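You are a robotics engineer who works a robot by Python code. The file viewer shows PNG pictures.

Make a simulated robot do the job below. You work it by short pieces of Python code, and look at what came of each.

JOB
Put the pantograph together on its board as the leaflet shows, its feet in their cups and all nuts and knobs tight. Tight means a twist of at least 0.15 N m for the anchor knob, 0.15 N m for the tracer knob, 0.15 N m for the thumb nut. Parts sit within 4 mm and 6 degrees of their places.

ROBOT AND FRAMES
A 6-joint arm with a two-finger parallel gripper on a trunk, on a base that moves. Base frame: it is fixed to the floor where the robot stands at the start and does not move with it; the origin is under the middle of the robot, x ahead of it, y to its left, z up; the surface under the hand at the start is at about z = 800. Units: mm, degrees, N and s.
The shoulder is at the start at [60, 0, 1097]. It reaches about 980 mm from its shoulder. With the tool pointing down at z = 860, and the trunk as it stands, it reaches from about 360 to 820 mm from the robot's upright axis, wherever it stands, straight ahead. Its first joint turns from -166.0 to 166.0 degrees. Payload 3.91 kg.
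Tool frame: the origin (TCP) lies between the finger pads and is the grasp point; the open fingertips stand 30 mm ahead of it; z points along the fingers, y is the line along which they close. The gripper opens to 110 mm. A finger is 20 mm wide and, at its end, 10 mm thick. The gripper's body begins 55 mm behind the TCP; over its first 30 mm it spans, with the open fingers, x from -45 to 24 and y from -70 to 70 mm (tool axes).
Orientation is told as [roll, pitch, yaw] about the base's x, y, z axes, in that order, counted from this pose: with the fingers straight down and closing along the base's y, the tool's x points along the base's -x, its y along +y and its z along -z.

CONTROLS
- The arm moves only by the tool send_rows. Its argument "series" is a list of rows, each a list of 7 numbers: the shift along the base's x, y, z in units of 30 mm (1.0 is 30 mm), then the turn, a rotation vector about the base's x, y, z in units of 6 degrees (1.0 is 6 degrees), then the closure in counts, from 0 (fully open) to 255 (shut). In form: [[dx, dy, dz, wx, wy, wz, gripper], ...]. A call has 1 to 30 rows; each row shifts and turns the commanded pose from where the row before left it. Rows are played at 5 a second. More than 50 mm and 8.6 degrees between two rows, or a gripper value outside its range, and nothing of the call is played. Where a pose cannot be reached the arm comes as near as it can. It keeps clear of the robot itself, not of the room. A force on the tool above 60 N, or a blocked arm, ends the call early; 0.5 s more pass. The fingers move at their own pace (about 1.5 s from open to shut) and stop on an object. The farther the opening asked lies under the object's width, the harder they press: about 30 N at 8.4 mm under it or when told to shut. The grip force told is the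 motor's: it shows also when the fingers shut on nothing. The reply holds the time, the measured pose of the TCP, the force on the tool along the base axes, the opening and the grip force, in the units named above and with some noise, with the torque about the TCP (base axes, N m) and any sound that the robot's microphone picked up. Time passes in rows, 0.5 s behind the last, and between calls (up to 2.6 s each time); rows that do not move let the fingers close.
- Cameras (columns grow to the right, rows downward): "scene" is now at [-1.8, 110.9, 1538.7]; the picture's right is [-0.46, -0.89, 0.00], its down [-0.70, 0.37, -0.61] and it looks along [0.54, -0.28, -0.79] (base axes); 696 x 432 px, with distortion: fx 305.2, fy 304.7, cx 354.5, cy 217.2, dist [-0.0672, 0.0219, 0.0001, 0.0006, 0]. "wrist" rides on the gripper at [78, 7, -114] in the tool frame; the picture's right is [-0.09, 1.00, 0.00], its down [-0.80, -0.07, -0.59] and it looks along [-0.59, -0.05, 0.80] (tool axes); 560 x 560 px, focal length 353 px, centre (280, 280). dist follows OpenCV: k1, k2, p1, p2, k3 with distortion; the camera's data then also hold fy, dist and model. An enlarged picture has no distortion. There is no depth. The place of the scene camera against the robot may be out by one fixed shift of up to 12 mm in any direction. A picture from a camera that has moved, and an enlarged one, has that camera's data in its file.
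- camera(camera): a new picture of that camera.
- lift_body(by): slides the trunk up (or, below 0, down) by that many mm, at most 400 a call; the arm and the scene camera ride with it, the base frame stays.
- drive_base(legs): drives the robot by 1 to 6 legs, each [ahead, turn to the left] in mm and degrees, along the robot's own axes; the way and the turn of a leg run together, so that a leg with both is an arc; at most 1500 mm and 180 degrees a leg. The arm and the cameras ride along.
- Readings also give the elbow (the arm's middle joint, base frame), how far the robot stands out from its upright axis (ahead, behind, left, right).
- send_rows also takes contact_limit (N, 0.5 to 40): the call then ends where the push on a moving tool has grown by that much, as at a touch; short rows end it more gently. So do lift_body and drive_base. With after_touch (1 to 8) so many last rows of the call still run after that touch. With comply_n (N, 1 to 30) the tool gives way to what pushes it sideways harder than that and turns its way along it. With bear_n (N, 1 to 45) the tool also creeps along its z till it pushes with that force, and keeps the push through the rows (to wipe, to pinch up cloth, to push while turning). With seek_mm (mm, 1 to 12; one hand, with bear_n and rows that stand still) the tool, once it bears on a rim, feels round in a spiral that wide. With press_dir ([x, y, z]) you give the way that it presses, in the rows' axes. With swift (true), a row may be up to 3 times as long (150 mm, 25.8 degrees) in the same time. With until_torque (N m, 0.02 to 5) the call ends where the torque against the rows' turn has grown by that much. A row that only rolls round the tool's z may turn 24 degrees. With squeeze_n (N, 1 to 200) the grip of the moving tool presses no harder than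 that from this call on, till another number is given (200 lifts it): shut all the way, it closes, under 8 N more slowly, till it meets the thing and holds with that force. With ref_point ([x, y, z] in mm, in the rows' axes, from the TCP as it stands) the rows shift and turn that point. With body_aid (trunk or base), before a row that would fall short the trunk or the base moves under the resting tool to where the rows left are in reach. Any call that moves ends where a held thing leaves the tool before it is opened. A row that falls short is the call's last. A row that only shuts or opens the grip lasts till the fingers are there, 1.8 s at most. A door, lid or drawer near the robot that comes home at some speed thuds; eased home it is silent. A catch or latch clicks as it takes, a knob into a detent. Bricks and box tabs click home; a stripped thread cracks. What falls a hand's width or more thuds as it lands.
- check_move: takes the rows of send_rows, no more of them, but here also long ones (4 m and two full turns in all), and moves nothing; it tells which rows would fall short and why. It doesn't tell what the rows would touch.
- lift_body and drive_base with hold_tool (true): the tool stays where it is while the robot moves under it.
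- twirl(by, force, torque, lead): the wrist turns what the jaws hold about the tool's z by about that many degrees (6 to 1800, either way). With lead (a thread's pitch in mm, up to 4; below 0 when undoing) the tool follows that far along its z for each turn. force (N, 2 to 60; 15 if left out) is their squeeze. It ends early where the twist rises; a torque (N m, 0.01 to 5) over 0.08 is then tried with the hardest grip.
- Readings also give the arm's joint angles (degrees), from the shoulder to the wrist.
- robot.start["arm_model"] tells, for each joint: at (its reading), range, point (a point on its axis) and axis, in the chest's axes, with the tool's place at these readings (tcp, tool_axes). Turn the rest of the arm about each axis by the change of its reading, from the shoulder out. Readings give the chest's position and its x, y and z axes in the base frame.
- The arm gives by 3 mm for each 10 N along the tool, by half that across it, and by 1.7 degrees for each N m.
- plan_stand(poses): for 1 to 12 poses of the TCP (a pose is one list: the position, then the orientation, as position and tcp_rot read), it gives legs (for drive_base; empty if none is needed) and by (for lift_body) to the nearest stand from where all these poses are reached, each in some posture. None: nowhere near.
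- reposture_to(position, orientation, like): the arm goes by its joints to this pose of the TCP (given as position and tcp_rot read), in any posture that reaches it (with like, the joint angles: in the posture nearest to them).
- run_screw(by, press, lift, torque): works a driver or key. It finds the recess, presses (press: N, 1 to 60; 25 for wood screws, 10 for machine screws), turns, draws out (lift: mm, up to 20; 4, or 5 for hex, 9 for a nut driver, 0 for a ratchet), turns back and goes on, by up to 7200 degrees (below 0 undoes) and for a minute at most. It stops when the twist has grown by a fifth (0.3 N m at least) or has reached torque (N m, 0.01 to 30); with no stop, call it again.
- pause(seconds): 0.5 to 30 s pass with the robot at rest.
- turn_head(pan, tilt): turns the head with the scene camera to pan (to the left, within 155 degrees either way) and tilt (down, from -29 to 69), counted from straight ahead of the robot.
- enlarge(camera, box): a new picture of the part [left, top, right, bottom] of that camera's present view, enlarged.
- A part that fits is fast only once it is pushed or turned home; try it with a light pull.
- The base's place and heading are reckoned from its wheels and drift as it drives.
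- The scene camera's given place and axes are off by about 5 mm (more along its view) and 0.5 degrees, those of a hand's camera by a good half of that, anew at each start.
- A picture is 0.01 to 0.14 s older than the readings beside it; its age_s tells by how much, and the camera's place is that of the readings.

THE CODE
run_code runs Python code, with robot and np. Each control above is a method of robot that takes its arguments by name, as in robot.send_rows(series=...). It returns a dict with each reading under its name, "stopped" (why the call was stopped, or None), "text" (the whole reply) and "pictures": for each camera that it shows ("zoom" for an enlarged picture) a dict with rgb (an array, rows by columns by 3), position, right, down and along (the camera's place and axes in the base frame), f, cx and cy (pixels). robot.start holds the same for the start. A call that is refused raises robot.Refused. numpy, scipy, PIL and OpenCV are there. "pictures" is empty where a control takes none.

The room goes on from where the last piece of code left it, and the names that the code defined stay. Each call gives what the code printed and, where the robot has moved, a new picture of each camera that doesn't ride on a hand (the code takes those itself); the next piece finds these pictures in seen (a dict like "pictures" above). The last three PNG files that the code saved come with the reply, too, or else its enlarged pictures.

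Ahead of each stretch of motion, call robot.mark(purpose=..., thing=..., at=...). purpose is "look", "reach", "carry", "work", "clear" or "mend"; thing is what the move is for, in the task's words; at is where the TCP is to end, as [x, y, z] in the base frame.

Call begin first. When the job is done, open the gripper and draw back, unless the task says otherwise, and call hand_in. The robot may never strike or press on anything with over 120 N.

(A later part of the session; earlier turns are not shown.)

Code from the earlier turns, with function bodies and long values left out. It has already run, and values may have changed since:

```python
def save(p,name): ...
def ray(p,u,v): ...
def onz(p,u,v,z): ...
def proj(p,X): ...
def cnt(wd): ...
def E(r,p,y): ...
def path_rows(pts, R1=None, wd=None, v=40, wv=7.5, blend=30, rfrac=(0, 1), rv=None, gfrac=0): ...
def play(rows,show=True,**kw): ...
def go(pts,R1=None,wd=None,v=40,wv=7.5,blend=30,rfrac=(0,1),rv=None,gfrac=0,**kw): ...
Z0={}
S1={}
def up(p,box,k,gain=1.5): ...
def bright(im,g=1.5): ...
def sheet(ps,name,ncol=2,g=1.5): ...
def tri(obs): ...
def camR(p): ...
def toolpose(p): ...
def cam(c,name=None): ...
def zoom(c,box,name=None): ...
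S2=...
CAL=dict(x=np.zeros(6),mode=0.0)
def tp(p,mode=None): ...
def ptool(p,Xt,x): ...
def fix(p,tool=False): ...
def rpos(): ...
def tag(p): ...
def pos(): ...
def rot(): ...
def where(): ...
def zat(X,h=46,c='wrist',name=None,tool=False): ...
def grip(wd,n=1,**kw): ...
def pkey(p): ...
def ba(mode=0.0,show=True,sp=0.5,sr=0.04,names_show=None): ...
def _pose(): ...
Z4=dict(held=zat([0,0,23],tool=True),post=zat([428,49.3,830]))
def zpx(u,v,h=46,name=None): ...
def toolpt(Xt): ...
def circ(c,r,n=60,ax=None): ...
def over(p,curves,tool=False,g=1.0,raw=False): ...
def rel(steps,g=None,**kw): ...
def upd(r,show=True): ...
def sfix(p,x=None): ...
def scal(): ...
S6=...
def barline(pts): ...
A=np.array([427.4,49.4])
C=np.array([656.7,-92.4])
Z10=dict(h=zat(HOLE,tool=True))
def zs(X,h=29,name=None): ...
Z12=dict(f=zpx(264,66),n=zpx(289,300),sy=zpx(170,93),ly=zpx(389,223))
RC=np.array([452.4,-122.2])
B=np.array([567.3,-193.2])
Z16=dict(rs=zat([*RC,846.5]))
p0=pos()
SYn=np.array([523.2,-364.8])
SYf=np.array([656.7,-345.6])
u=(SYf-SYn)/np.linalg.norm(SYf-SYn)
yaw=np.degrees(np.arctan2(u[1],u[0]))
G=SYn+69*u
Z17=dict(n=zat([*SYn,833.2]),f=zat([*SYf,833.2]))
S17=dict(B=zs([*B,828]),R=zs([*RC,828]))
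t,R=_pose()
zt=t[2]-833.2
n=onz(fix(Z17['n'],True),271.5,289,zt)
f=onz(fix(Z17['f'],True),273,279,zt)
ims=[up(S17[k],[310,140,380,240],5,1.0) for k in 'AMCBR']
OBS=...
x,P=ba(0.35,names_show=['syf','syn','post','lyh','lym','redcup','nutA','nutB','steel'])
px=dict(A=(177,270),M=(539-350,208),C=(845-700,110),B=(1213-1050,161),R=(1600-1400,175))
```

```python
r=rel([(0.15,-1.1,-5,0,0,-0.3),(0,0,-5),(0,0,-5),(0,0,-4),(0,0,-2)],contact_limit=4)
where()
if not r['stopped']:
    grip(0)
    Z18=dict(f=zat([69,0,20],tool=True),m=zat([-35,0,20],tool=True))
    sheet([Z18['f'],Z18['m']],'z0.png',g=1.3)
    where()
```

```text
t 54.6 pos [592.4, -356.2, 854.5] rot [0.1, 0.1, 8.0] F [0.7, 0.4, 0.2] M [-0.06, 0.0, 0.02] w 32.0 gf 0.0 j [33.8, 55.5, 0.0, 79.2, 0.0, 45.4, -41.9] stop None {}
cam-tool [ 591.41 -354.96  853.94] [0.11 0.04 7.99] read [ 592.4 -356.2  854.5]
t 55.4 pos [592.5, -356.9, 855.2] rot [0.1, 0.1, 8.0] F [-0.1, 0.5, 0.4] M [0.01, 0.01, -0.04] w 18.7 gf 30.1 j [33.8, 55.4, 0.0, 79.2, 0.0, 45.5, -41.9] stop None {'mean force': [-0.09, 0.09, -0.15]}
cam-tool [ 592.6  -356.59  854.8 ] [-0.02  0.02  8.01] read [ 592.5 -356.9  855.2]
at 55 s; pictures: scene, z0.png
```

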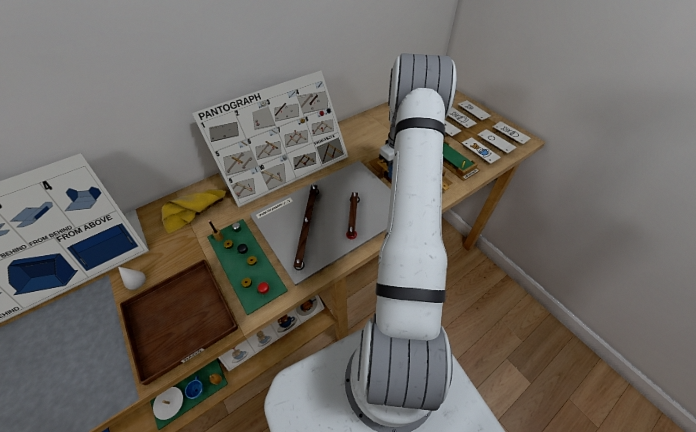

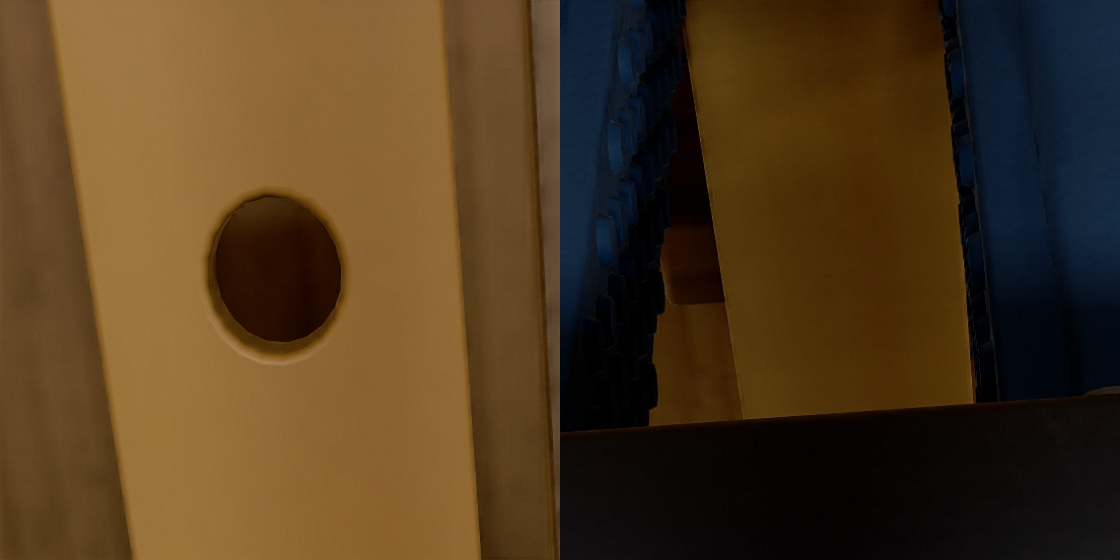

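```python
zt=21.5
q=fix(Z18['f'],True); HOLE=onz(q,276.5,274,zt); a=onz(q,90,274,zt); b=onz(q,461,274,zt)
q=fix(Z18['m'],True); c=onz(q,178,380,zt); d=onz(q,413,380,zt)
print(HOLE,barline([(a+b)/2,(c+d)/2]),b[1]-a[1],d[1]-c[1])
RS=np.array([452.5,-122.2]); yaw=48.0; u=np.array([np.cos(np.radians(yaw)),np.sin(np.radians(yaw))]); T=RS+u*HOLE[0]; MS=RS+u*134.7; print(T,MS)
robot.mark(purpose='carry',thing='short yellow bar',at=[float(T[0]),float(T[1]),858])
p0=pos()
go([[p0[0],p0[1],905],[T[0],T[1],905],[T[0],T[1],880]],E(0,0,yaw),v=34,blend=25,rfrac=(0.1,0.9))
where()
def bar_view(HOLE,far):
    hb=toolpt([HOLE[0],HOLE[1],HOLE[2]+5]); fb=toolpt([HOLE[0]-134.6,0,HOLE[2]+5]); print('holes',hb,fb)
    Z=dict(h=zat(HOLE,tool=True),w=cam('wrist'),s=zs([*far,845]),f=zat([-50,0,25],tool=True))
    sheet([over(Z['h'],[circ([hb[0],hb[1],847],1.85,n=24)]),Z['w'],Z['s'],Z['f']],'z0.png',g=1.3); return Z
Z19=bar_view(HOLE,MS)
```

```text
[69.27 -0.09 21.5 ] (np.float64(-0.14904165753470067), np.float64(0.04121477619948428)) 19.778083814956517 20.01853558638095
[498.85 -70.72] [542.63 -22.1 ]
t 58.4 pos [497.4, -71.0, 879.4] rot [0.0, 0.2, 48.0] F [-0.4, -0.4, 0.0] M [0.0, 0.01, -0.03] w 18.7 gf 29.7 j [9.1, 34.4, 0.0, 121.2, -0.3, 24.4, -57.0] stop None {}
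cam-tool [497.82 -70.72 878.95] [ 0.1   0.06 48.17] read [497.4 -71.  879.4]
holes [ 451.63 -122.38  852.52] [541.34 -22.03 852.37]
at 58 s; pictures: scene, z0.png
```

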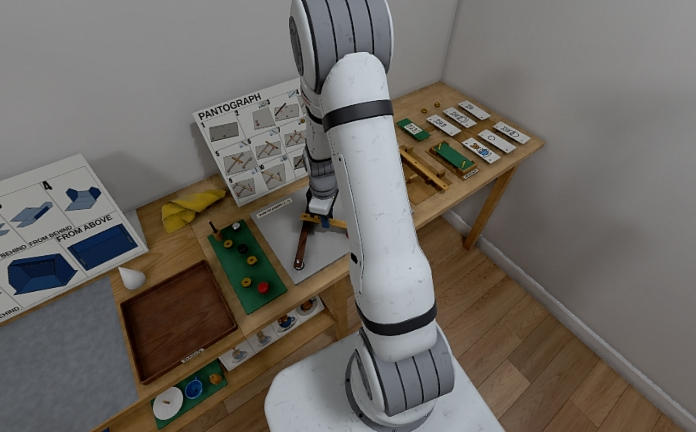

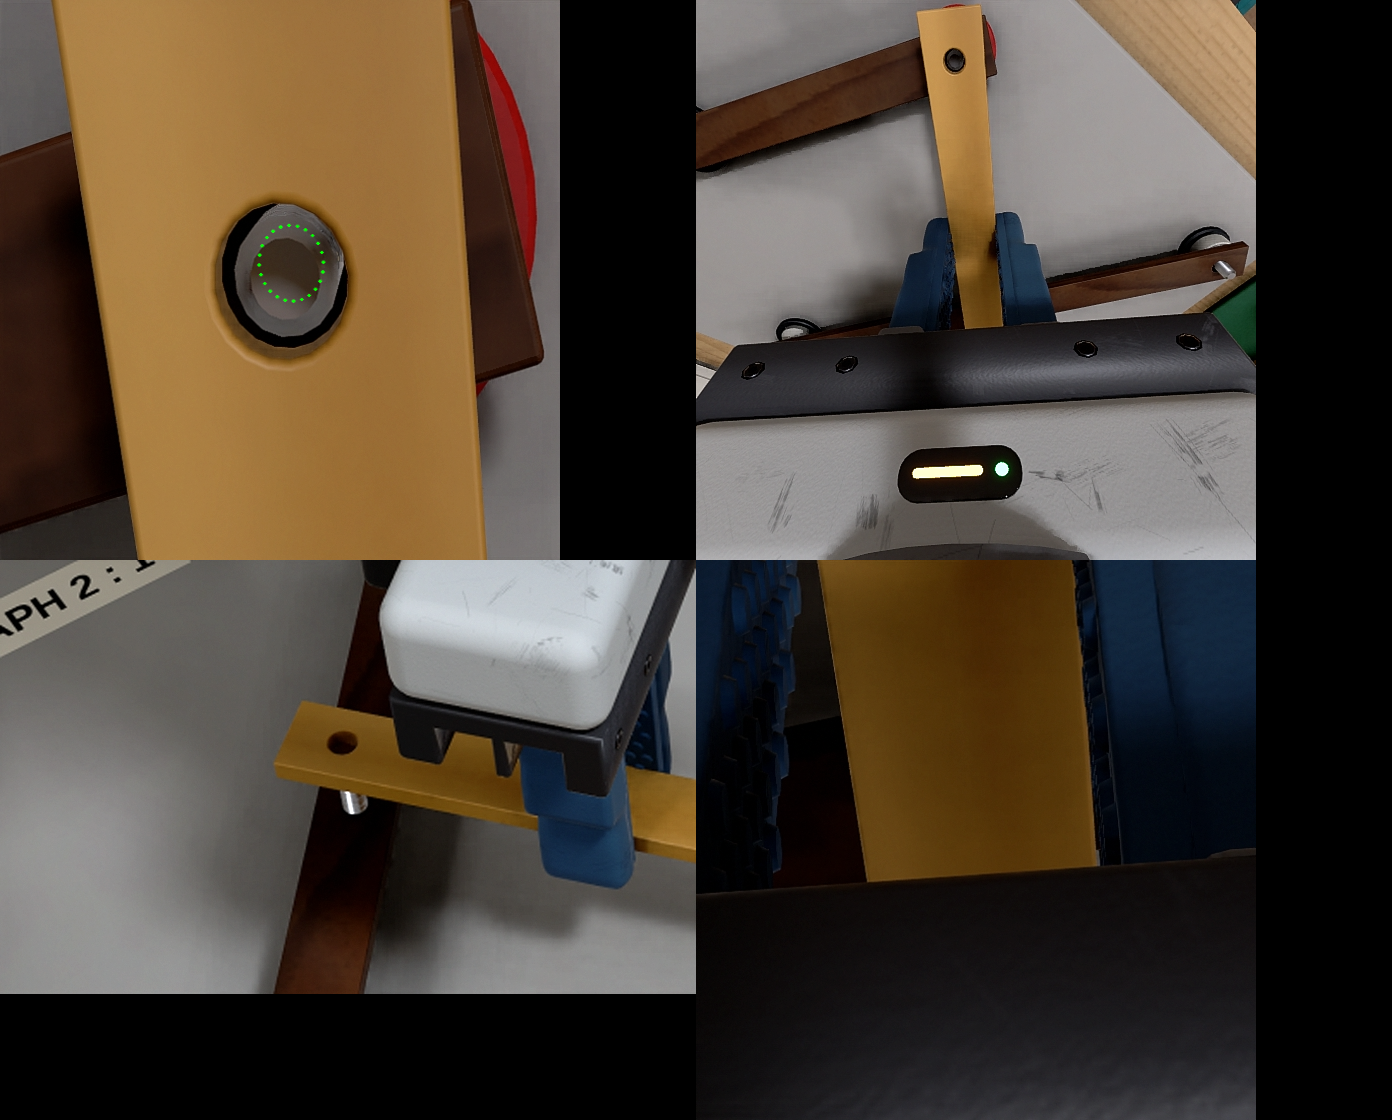

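```python
print('near stud',onz(fix(Z19['h']),285,278,847))
q=sfix(Z19['s']); print('far hole',onz(q,342.3,182.8,857.4),'M from scene',onz(sfix(S17['M']),310+189/5,140+208/5,847), 'base now',onz(q,355,242.5,831.8),'base before',onz(sfix(S17['M']),310+227/5,140+402/5,831.8))
Z19['A']=zat([*A,841.9]); sheet([Z19['A'],up(Z19['s'],[300,160,400,270],5,1)],'z0.png',g=1.2)
```

```text
near stud [ 452.42 -122.15  847.  ]
far hole [542.03 -21.17 857.4 ] M from scene [543.1  -21.79 847.  ] base now [543.48 -21.66 831.8 ] base before [542.89 -21.68 831.8 ]
at 58 s; pictures: z0.png
```

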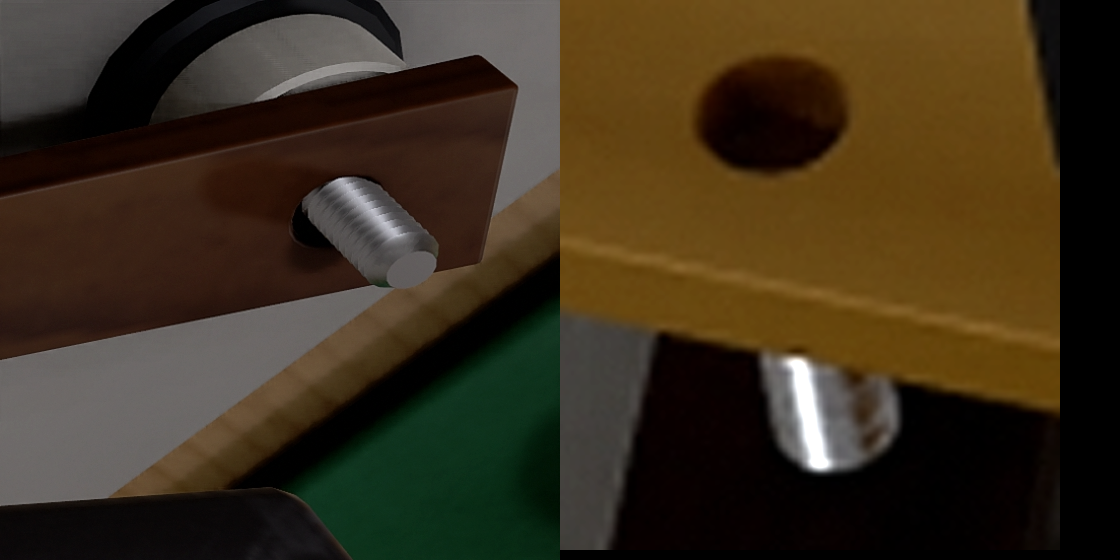

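```python
r=rel([(0.6,0,-2.5,0,0,-0.18),(0,0,-2),(0,0,-1.5),(0,0,-1.5),(0,0,-2),(0,0,-3),(0,0,-3),(0,0,-2.5),(0,0,-1.5),(0,0,-1),(0,0,-1),(0,0,-1),(0,0,-0.7)],contact_limit=4)
where()
Z20=bar_view(HOLE,MS)
```

```text
t 61.2 pos [499.6, -70.3, 857.9] rot [0.0, 0.1, 48.0] F [0.1, 0.0, 2.9] M [0.05, -0.01, 0.01] w 18.7 gf 30.2 j [9.0, 37.2, 0.0, 120.9, -0.2, 22.0, -56.9] stop None {}
cam-tool [499.31 -69.84 858.55] [-0.  0. 48.] read [499.6 -70.3 857.9]
holes [ 453.02 -121.38  832.05] [543.02 -21.29 832.04]
at 61 s; pictures: scene, z0.png
```

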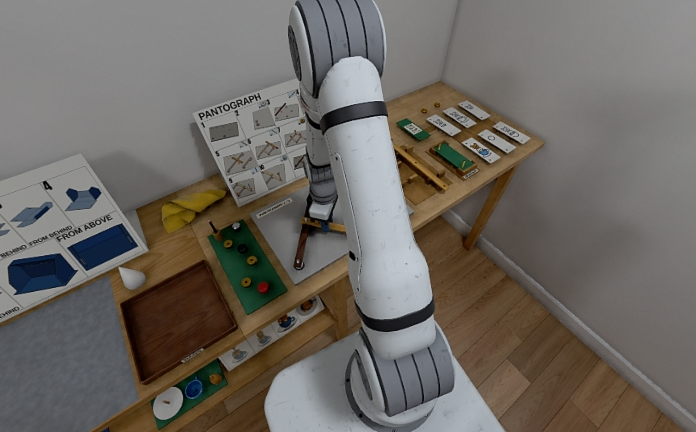

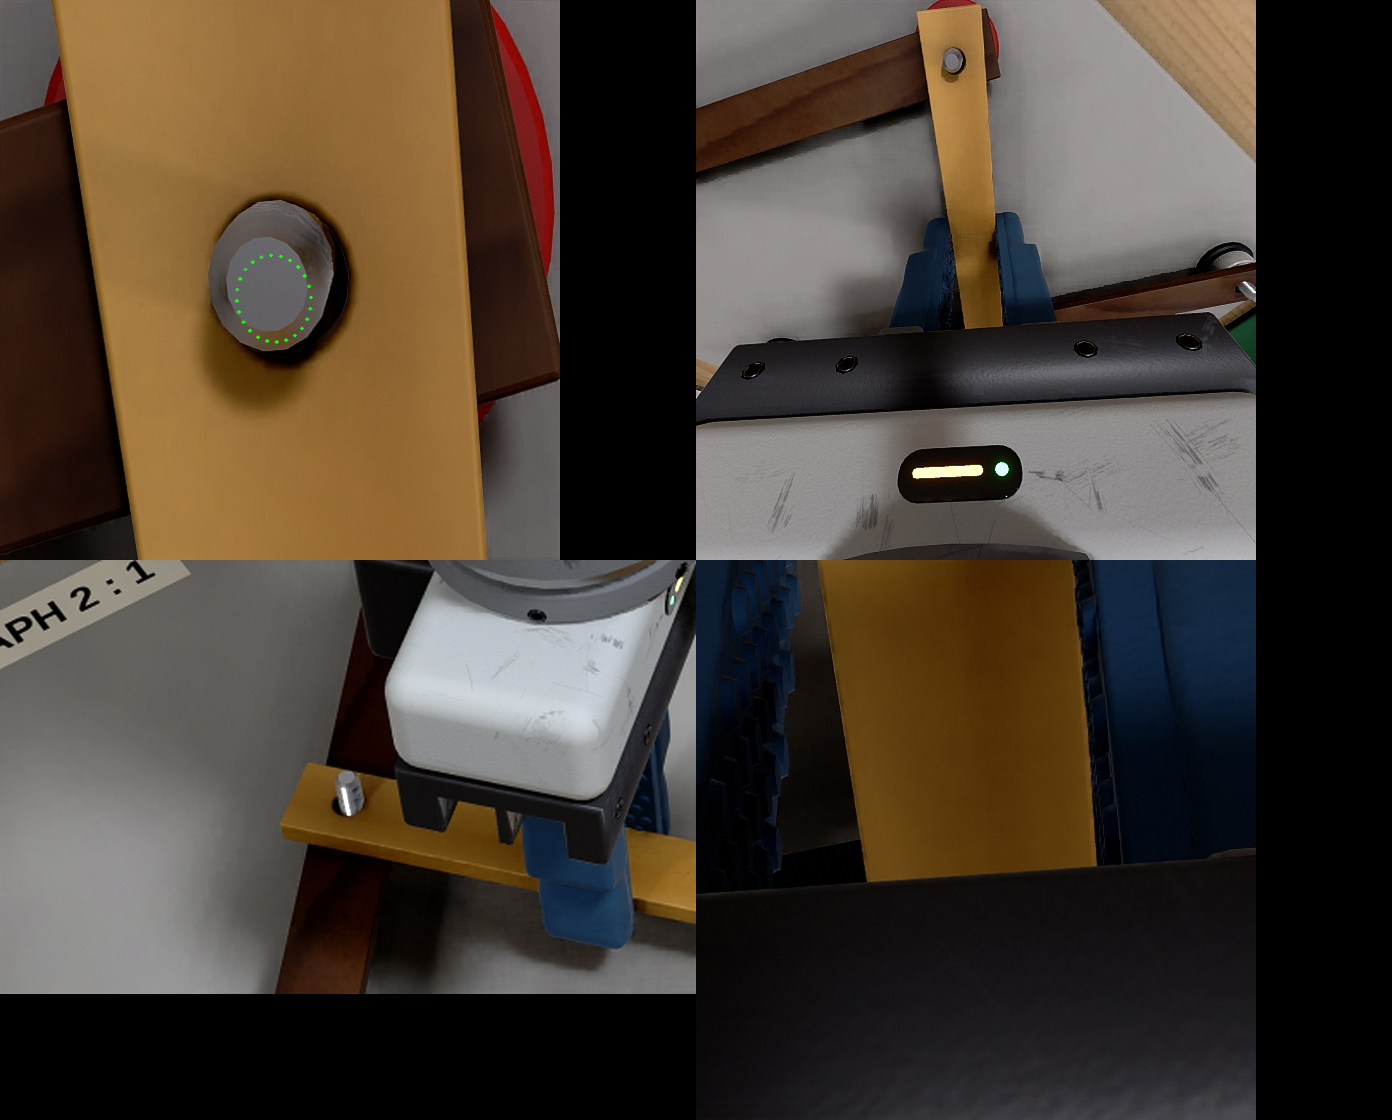

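```python
robot.mark(purpose='clear',thing='short yellow bar',at=[499,-70,900])
grip(32)
p0=pos()
LYn=np.array([469.9,-467.5]); LYm=np.array([603.2,-448.1]); u=(LYm-LYn)/np.linalg.norm(LYm-LYn); yaw=np.degrees(np.arctan2(u[1],u[0])); G=LYn+73*u; print(G,yaw)
robot.mark(purpose='reach',thing='long yellow bar',at=[float(G[0]),float(G[1]),853])
go([[p0[0],p0[1],910],[*G,910],[*G,875]],E(0,0,yaw),v=40,blend=30,rfrac=(0.1,0.9))
where()
Z21=dict(n=zat([*LYn,833.2]),f=zat([*LYm,833.2]))
sheet([cam('wrist'),Z21['n'],Z21['f']],'z0.png',g=1.2)
S21=dict(B=zs([*B,828]),R=zs([*RC,828]),C=zs([*C,825]),A=zs([*A,830]),M=zs([542,-21.5,835]))
sheet([up(S21[k],[310,140,380,240],5,1.0) for k in 'AMCBR'],'z1.png',ncol=5,g=1.3)
```

```text
t 62.0 pos [498.5, -70.1, 857.9] rot [0.0, 0.1, 48.0] F [-0.4, -0.6, 1.6] M [-0.02, -0.02, -0.02] w 31.8 gf 0.1 j [9.0, 37.4, 0.0, 120.8, -0.2, 21.9, -56.9] stop None {'mean force': [-0.06, -0.41, 1.01]}
[ 542.14 -456.99] 8.280484632227557
t 65.4 pos [540.0, -460.4, 872.7] rot [0.2, 0.2, 8.1] F [0.4, 0.0, -0.3] M [0.03, -0.04, -0.03] w 31.8 gf 0.0 j [43.6, 56.9, 0.0, 72.4, -0.1, 50.9, -51.6] stop None {}
cam-tool [ 540.76 -458.9   873.39] [0.09 0.09 8.1 ] read [ 540.  -460.4  872.7]
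at 65 s; pictures: scene, z0.png, z1.png
```

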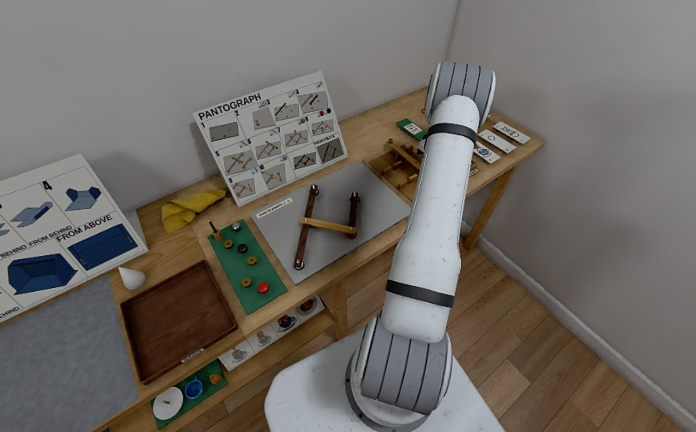

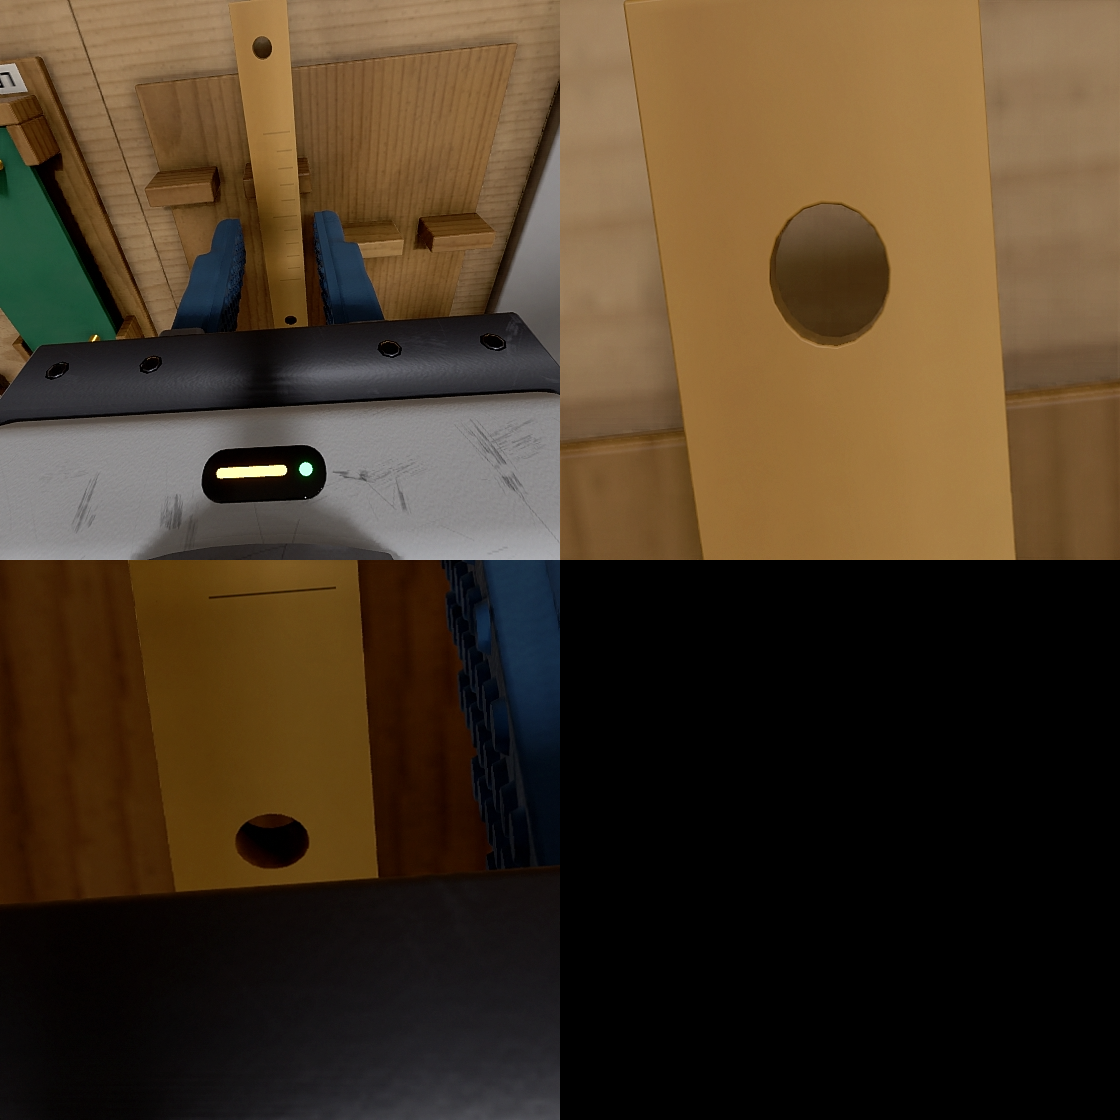

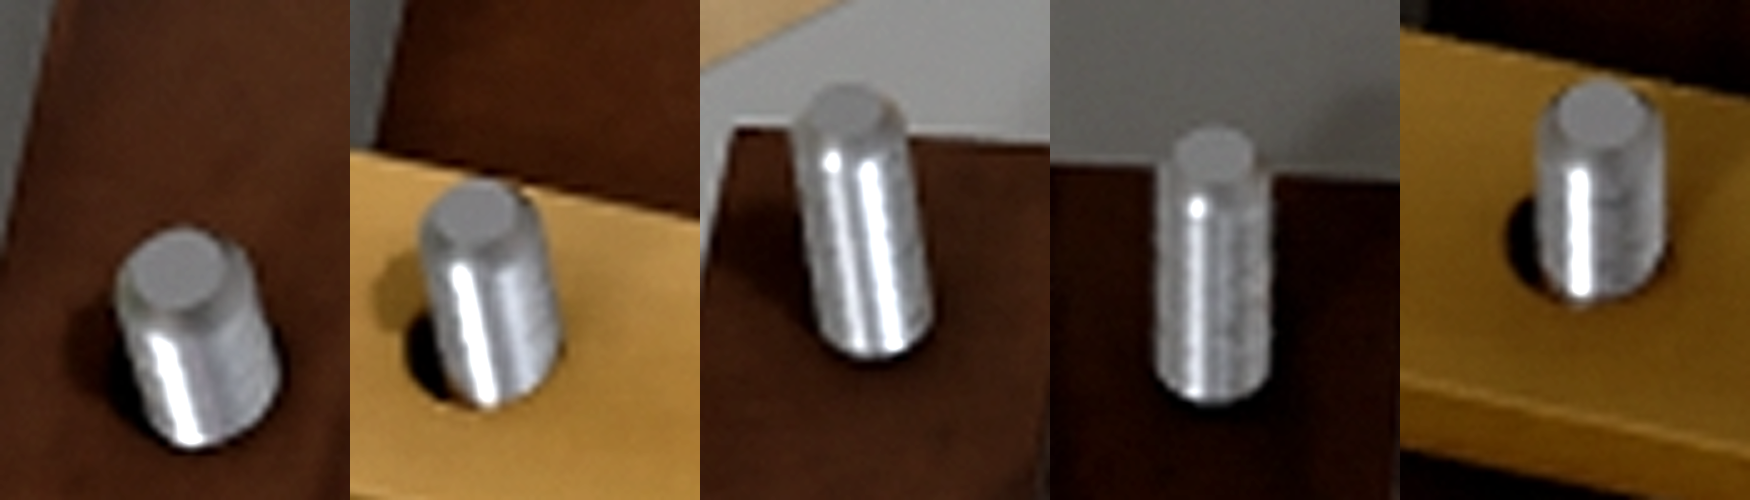

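```python
t,R=_pose(); zt=t[2]-833.2
n=onz(fix(Z21['n'],True),269.5,274,zt); f=onz(fix(Z21['f'],True),272,281,zt); print(n,f,np.linalg.norm(n-f),barline([n,f]))
px=dict(A=(177,270),M=(479-350,213),C=(845-700,112),B=(1213-1050,158),R=(1600-1400,115))
ST5={k:onz(sfix(S21[k]),310+px[k][0]/5,140+px[k][1]/5,842 if k=='A' else 847) for k in px}; print(ST5)
ang,off=barline([n,f]); d=R@np.array([n[0]-73,off,0])*0.7
r=rel([(d[0],d[1],-5,0,0,-ang*0.7),(0,0,-5),(0,0,-5),(0,0,-3),(0,0,-2)],contact_limit=4)
where()
if not r['stopped']:
    grip(0)
    Z22=dict(f=zat([73,0,20],tool=True),m=zat([-35,0,20],tool=True))
    sheet([Z22['f'],Z22['m']],'z0.png',g=1.3)
    where()
```

```text
[71.74  0.78 40.19] [-63.24   1.14  40.19] 134.9848317663904 (np.float64(-0.15335210725545295), np.float64(0.9727905921093466))
{'A': array([427.1 ,  49.58, 842.  ]), 'M': array([542.95, -21.53, 847.  ]), 'C': array([657.44, -92.49, 847.  ]), 'B': array([ 567.54, -192.4 ,  847.  ]), 'R': array([ 453.03, -121.7 ,  847.  ])}
t 66.8 pos [543.1, -455.9, 854.5] rot [0.2, 0.2, 8.1] F [0.0, 0.6, -0.6] M [0.0, 0.03, -0.02] w 31.8 gf 0.0 j [43.3, 58.7, 0.0, 72.2, -0.1, 49.2, -51.4] stop None {}
cam-tool [ 542.54 -456.6   853.99] [0.08 0.06 8.13] read [ 543.1 -455.9  854.5]
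t 67.6 pos [542.8, -456.3, 852.6] rot [0.2, 0.2, 8.1] F [0.2, -0.7, -0.3] M [0.02, -0.02, -0.01] w 18.8 gf 29.4 j [43.4, 58.6, 0.0, 72.5, -0.1, 49.1, -51.4] stop None {'mean force': [-0.01, 0.51, -0.05]}
cam-tool [ 543.41 -456.23  852.94] [0.11 0.12 7.93] read [ 542.8 -456.3  852.6]
at 68 s; pictures: scene, z0.png
```

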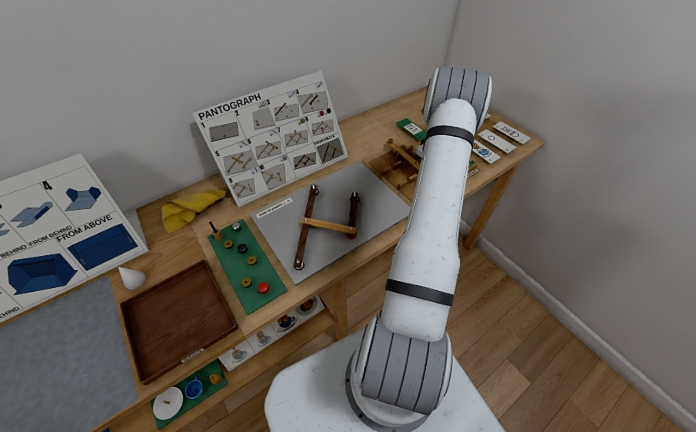

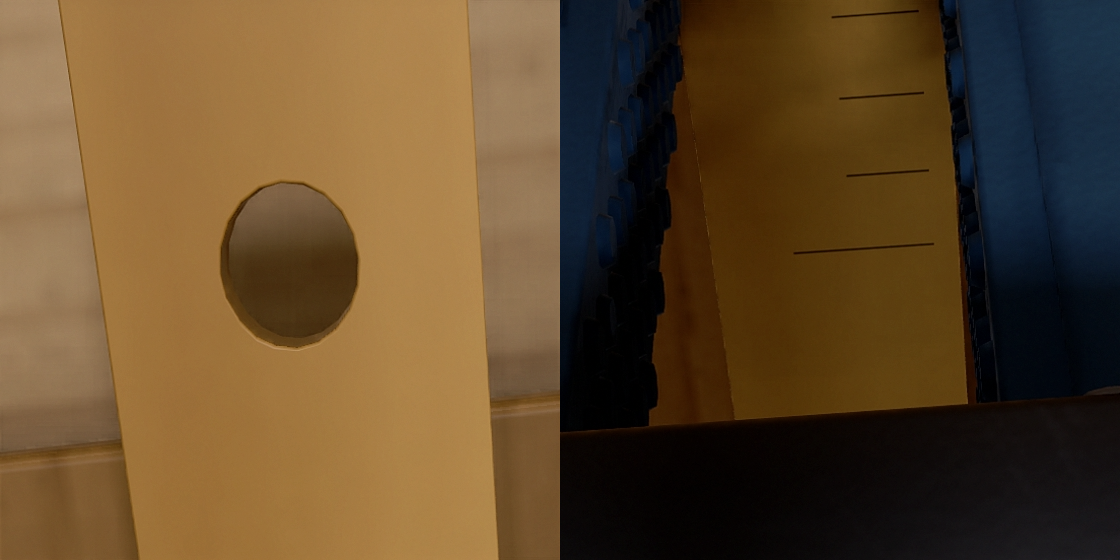

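```python
zt=20.0
q=fix(Z22['f'],True); HOLE=onz(q,289.5,265,zt); a=onz(q,96,265,zt); b=onz(q,482,265,zt)
q=fix(Z22['m'],True); c=onz(q,171,380,zt); d=onz(q,405,380,zt)
BL=barline([(a+b)/2,(c+d)/2]); print(HOLE,BL,b[1]-a[1],d[1]-c[1])
CS=np.array([657.2,-92.8]); BS=np.array([567.2,-192.8]); yaw=-132.0; u=np.array([np.cos(np.radians(yaw)),np.sin(np.radians(yaw))]); T=CS+u*HOLE[0]; print(T,CS+134.6*u)
robot.mark(purpose='carry',thing='long yellow bar',at=[float(T[0]),float(T[1]),857])
p0=pos()
go([[p0[0],p0[1],925],[T[0],T[1],925],[T[0],T[1],879]],E(0,0.1,yaw+0.2),v=36,wv=8.4,blend=25,rfrac=(0.12,0.94))
where()
Z23=bar_view(HOLE,BS); Z23['m']=zat([-35,0,20],tool=True); Z23['ff']=zat([73,0,20],tool=True)
sheet([Z23['ff'],Z23['m']],'z1.png',g=1.3)
```

```text
[73.51  0.57 20.  ] (np.float64(0.44737041513091075), np.float64(-0.028466150914999343)) 19.90886200969771 19.711333028608387
[ 608.02 -147.43] [ 567.14 -192.83]
t 72.7 pos [608.6, -148.8, 879.7] rot [0.1, 0.2, -131.6] F [0.7, 0.4, -0.3] M [0.01, -0.05, -0.01] w 18.8 gf 29.6 j [15.3, 45.1, 0.0, 96.9, 0.4, 38.0, 116.1] stop None {}
cam-tool [ 608.41 -148.69  878.97] [  -0.04    0.09 -131.68] read [ 608.6 -148.8  879.7]
holes [657.73 -94.13 854.09] [ 567.8  -194.28  853.87]
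at 73 s; pictures: scene, z0.png, z1.png
```

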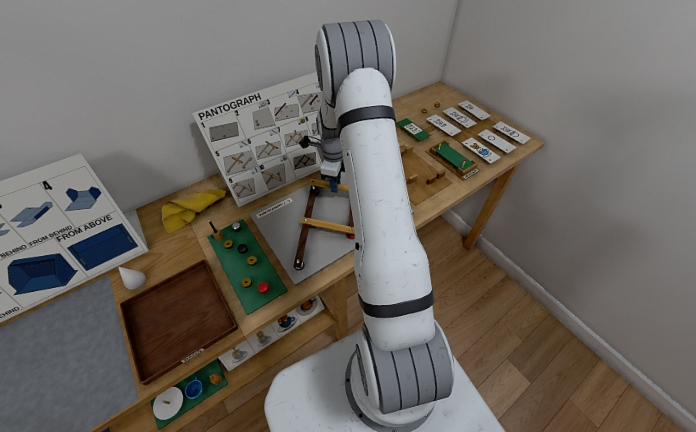

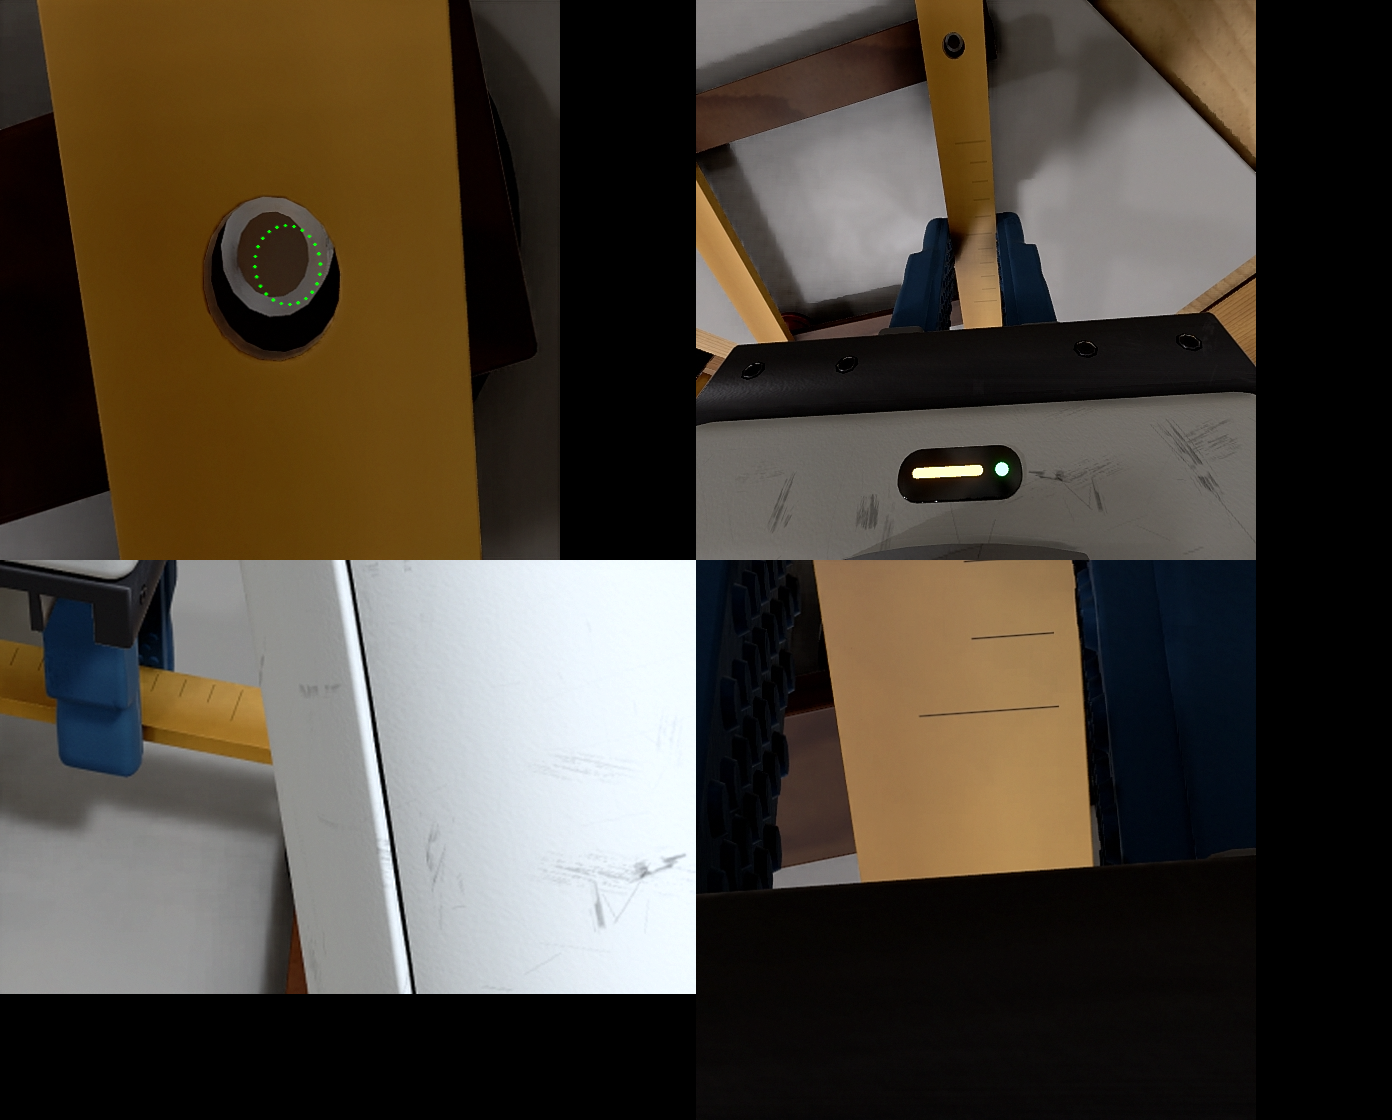

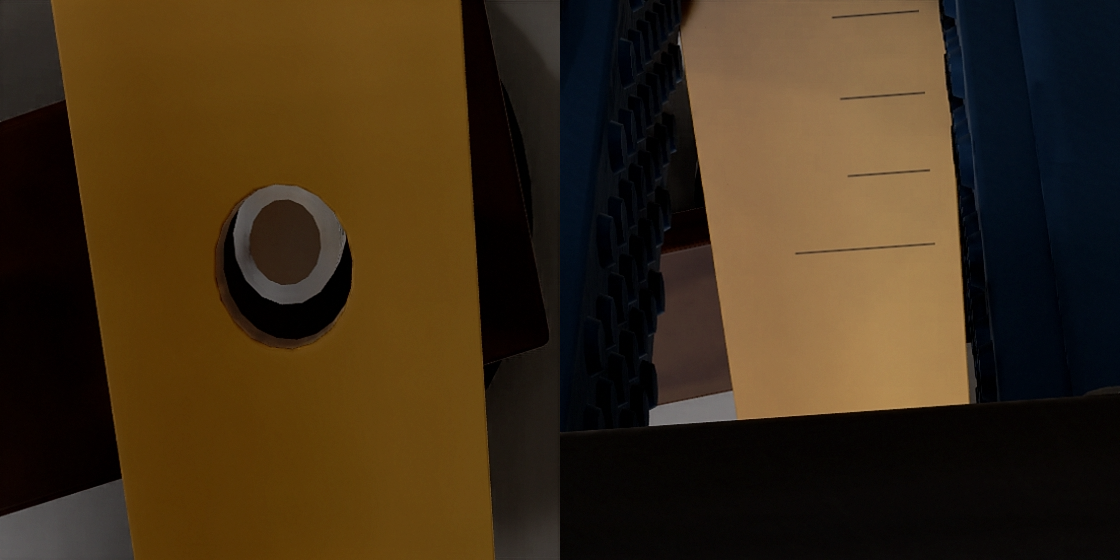

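```python
q=fix(Z23['ff'],True); HOLE=onz(q,283.5,266,zt); a=onz(q,90,265,zt); b=onz(q,477,265,zt)
q=fix(Z23['m'],True); c=onz(q,172,380,zt); d=onz(q,408,380,zt)
BL=barline([(a+b)/2,(c+d)/2]); print(HOLE,BL)
hb=toolpt([HOLE[0],HOLE[1],25]); fb=toolpt([HOLE[0]-134.7,HOLE[1]-134.7*np.tan(np.radians(BL[0])),25])
cs=onz(fix(Z23['ff']),285,242,847); print('holes',hb,fb,'stud C',cs,'stud B',cs+ST5['B']-ST5['C'])
```

```text
[73.49  0.25 20.  ] (np.float64(0.230281934220894), np.float64(-0.03370795188583993))
holes [657.49 -93.93 854.09] [ 567.51 -194.17  853.87] stud C [657.56 -93.21 847.  ] stud B [ 567.66 -193.12  847.  ]
at 73 s; pictures: none, as the robot has not moved
```

```python
r=rel([(0.15,0.5,-3),(0,0,-3),(0,0,-1.5),(0,0,-1.5),(0,0,-2),(0,0,-3),(0,0,-3),(0,0,-2.5),(0,0,-1.5),(0,0,-1),(0,0,-1),(0,0,-0.8)],contact_limit=4)
where()
Z24=bar_view(HOLE,[477,-293])
```

```text
t 75.8 pos [608.8, -148.7, 857.2] rot [0.1, 0.2, -131.6] F [-0.7, 0.6, 0.8] M [-0.02, 0.01, 0.01] w 18.8 gf 30.2 j [15.2, 47.4, 0.0, 96.6, 0.3, 35.9, 116.3] stop stopped in row 12: the force on the tool changed by as much as was asked; the commanded pose now lies on the row's line, as far along as the tool got {}
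cam-tool [ 608.74 -147.77  857.68] [   0.04    0.11 -131.73] read [ 608.8 -148.7  857.2]
holes [657.89 -93.06 832.83] [ 568.11 -193.35  832.56]
at 76 s; pictures: scene, z0.png
```

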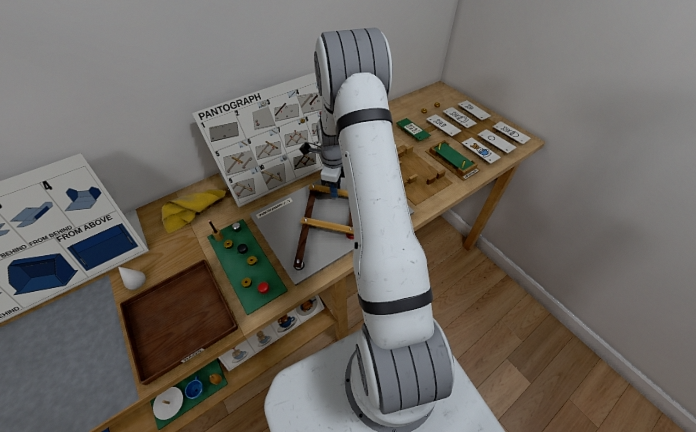

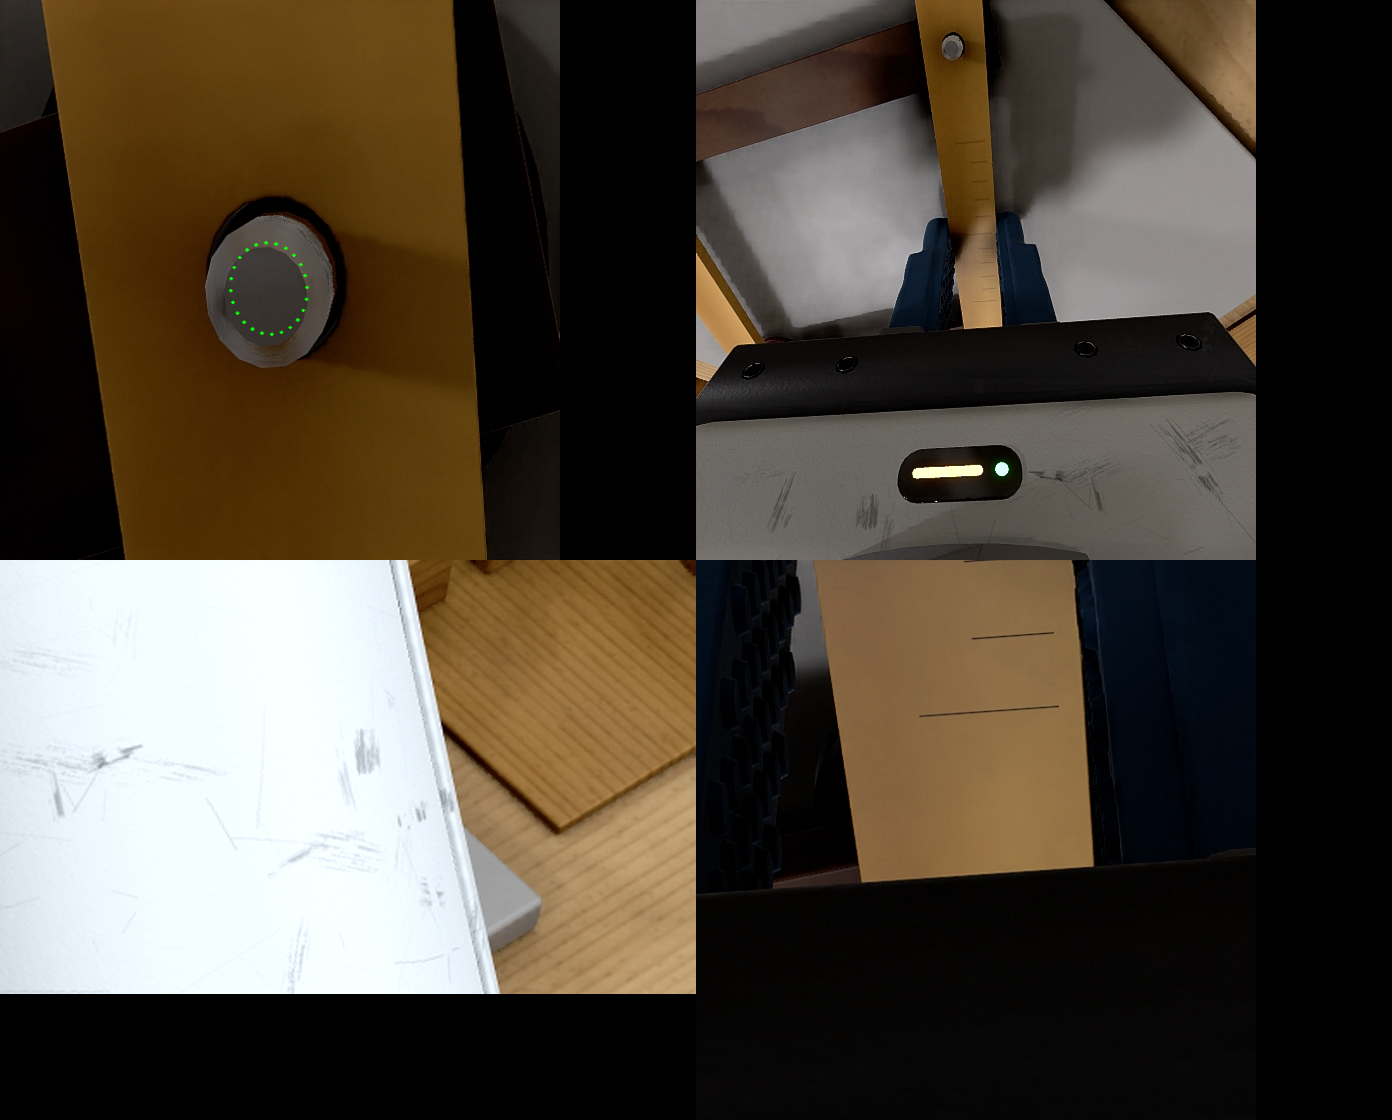

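```python
SOBS=[(P['post'],S1['anchor'],339,175),(P['white'],S1['mat1'],321,323),(P['nutA'],S1['mat1'],276,189),(P['nutB'],S1['mat2'],521,358),(P['steel'],S1['mat2'],386,65),(P['sdn'],S2['near'],258,137),(P['syn'],S2['near'],164,252),(P['post'],S6['post'],333.5,194)]
for n,a,b in [('nutC',(Z0['nutC'],280,289),(S1['mat2'],318,219)),('nutB',(Z0['nutB'],281,286),(S1['mat2'],521,358)),('steel',(Z0['steel'],279,301),(S1['mat2'],386,65)),('pencil',(Z0['pencil'],299,430),(S1['mat2'],154,27)),('holder',(Z0['pencil'],280,256),(S1['mat2'],211,118)),('black',(Z0['black'],277,300),(S1['mat2'],440,256)),('red',(Z0['red'],280,285),(S1['mat1'],422,233))]:
    print(n,tri([(fix(a[0]),*a[1:]),(sfix(b[0]),*b[1:])]))
print(onz(fix(Z0['nutC']),280,289,818.5), np.linalg.norm(onz(fix(Z0['nutA']),201,286,818)-onz(fix(Z0['nutA']),366,286,818)))
nb=P['nutB']
sheet([over(Z4['nutB'],[circ(nb,12),circ(nb-[0,0,12],12),circ(nb-[0,0,14],12)],g=3),over(S1['mat2'],[],g=2.5,raw=True)],'z0.png',g=1)
```

```text
nutC (array([581.65, 204.31, 820.11]), array([0.12, 0.12]))
nutB (array([499.25, 159.26, 818.8 ]), array([0.13, 0.13]))
steel (array([630.33, 167.83, 824.85]), array([0.28, 0.28]))
pencil (array([620.12, 223.22, 892.6 ]), array([0.15, 0.15]))
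holder (array([618.76, 223.04, 844.06]), array([0.17, 0.17]))
black (array([546.44, 171.49, 823.31]), array([0.32, 0.32]))
red (array([404.02, 155.23, 824.29]), array([0.19, 0.19]))
[582.52 204.35 818.5 ] 25.293621419321823
at 76 s; pictures: z0.png
```

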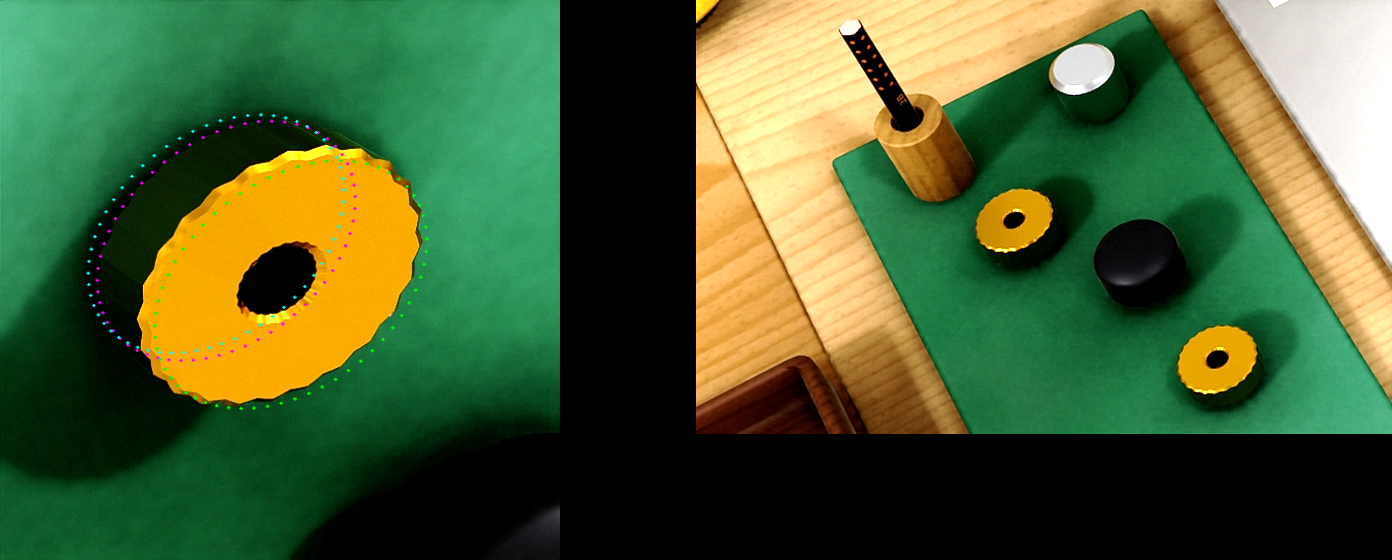

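```python
robot.mark(purpose='clear',thing='long yellow bar',at=[608,-148,900])
grip(36)
p0=pos()
NC=np.array([582.3,204.3])
robot.mark(purpose='reach',thing='thumb nut',at=[582.3,204.3,838])
go([[p0[0],p0[1],905],[*NC,905],[*NC,862]],E(0,0,-142),v=40,blend=30,rfrac=(0.1,0.9))
where()
Z25=dict(n=zat([*NC,818.5]),p=zat([620.1,223.2,892.6]),s=zat([630.3,167.8,825]),b=zat([546.4,171.5,823]),h=zat([618.8,223,844]))
sheet([cam('wrist'),Z25['n'],Z25['p'],Z25['s'],Z25['b'],Z25['h']],'z0.png',ncol=3,g=1.4)
S25=dict(P=zs([477,-293,835]),B=zs([*B,828]))
sheet(S25.values(),'z1.png')
```

```text
t 76.5 pos [608.9, -148.7, 856.9] rot [0.1, 0.2, -131.6] F [-0.1, -0.8, 0.5] M [0.02, -0.01, 0.0] w 36.0 gf 0.0 j [15.2, 47.5, 0.0, 96.6, 0.3, 35.9, 116.3] stop None {'mean force': [0.21, 0.06, 0.39]}
t 79.6 pos [582.9, 205.3, 863.8] rot [-0.1, -0.1, -141.9] F [0.0, 0.3, 0.4] M [0.02, 0.0, 0.0] w 36.0 gf 0.0 j [-21.4, 46.2, 0.0, 98.1, 0.1, 35.7, 163.2] stop None {}
cam-tool [582.17 205.96 862.99] [  -0.21   -0.09 -141.96] read [582.9 205.3 863.8]
at 80 s; pictures: scene, z0.png, z1.png
```

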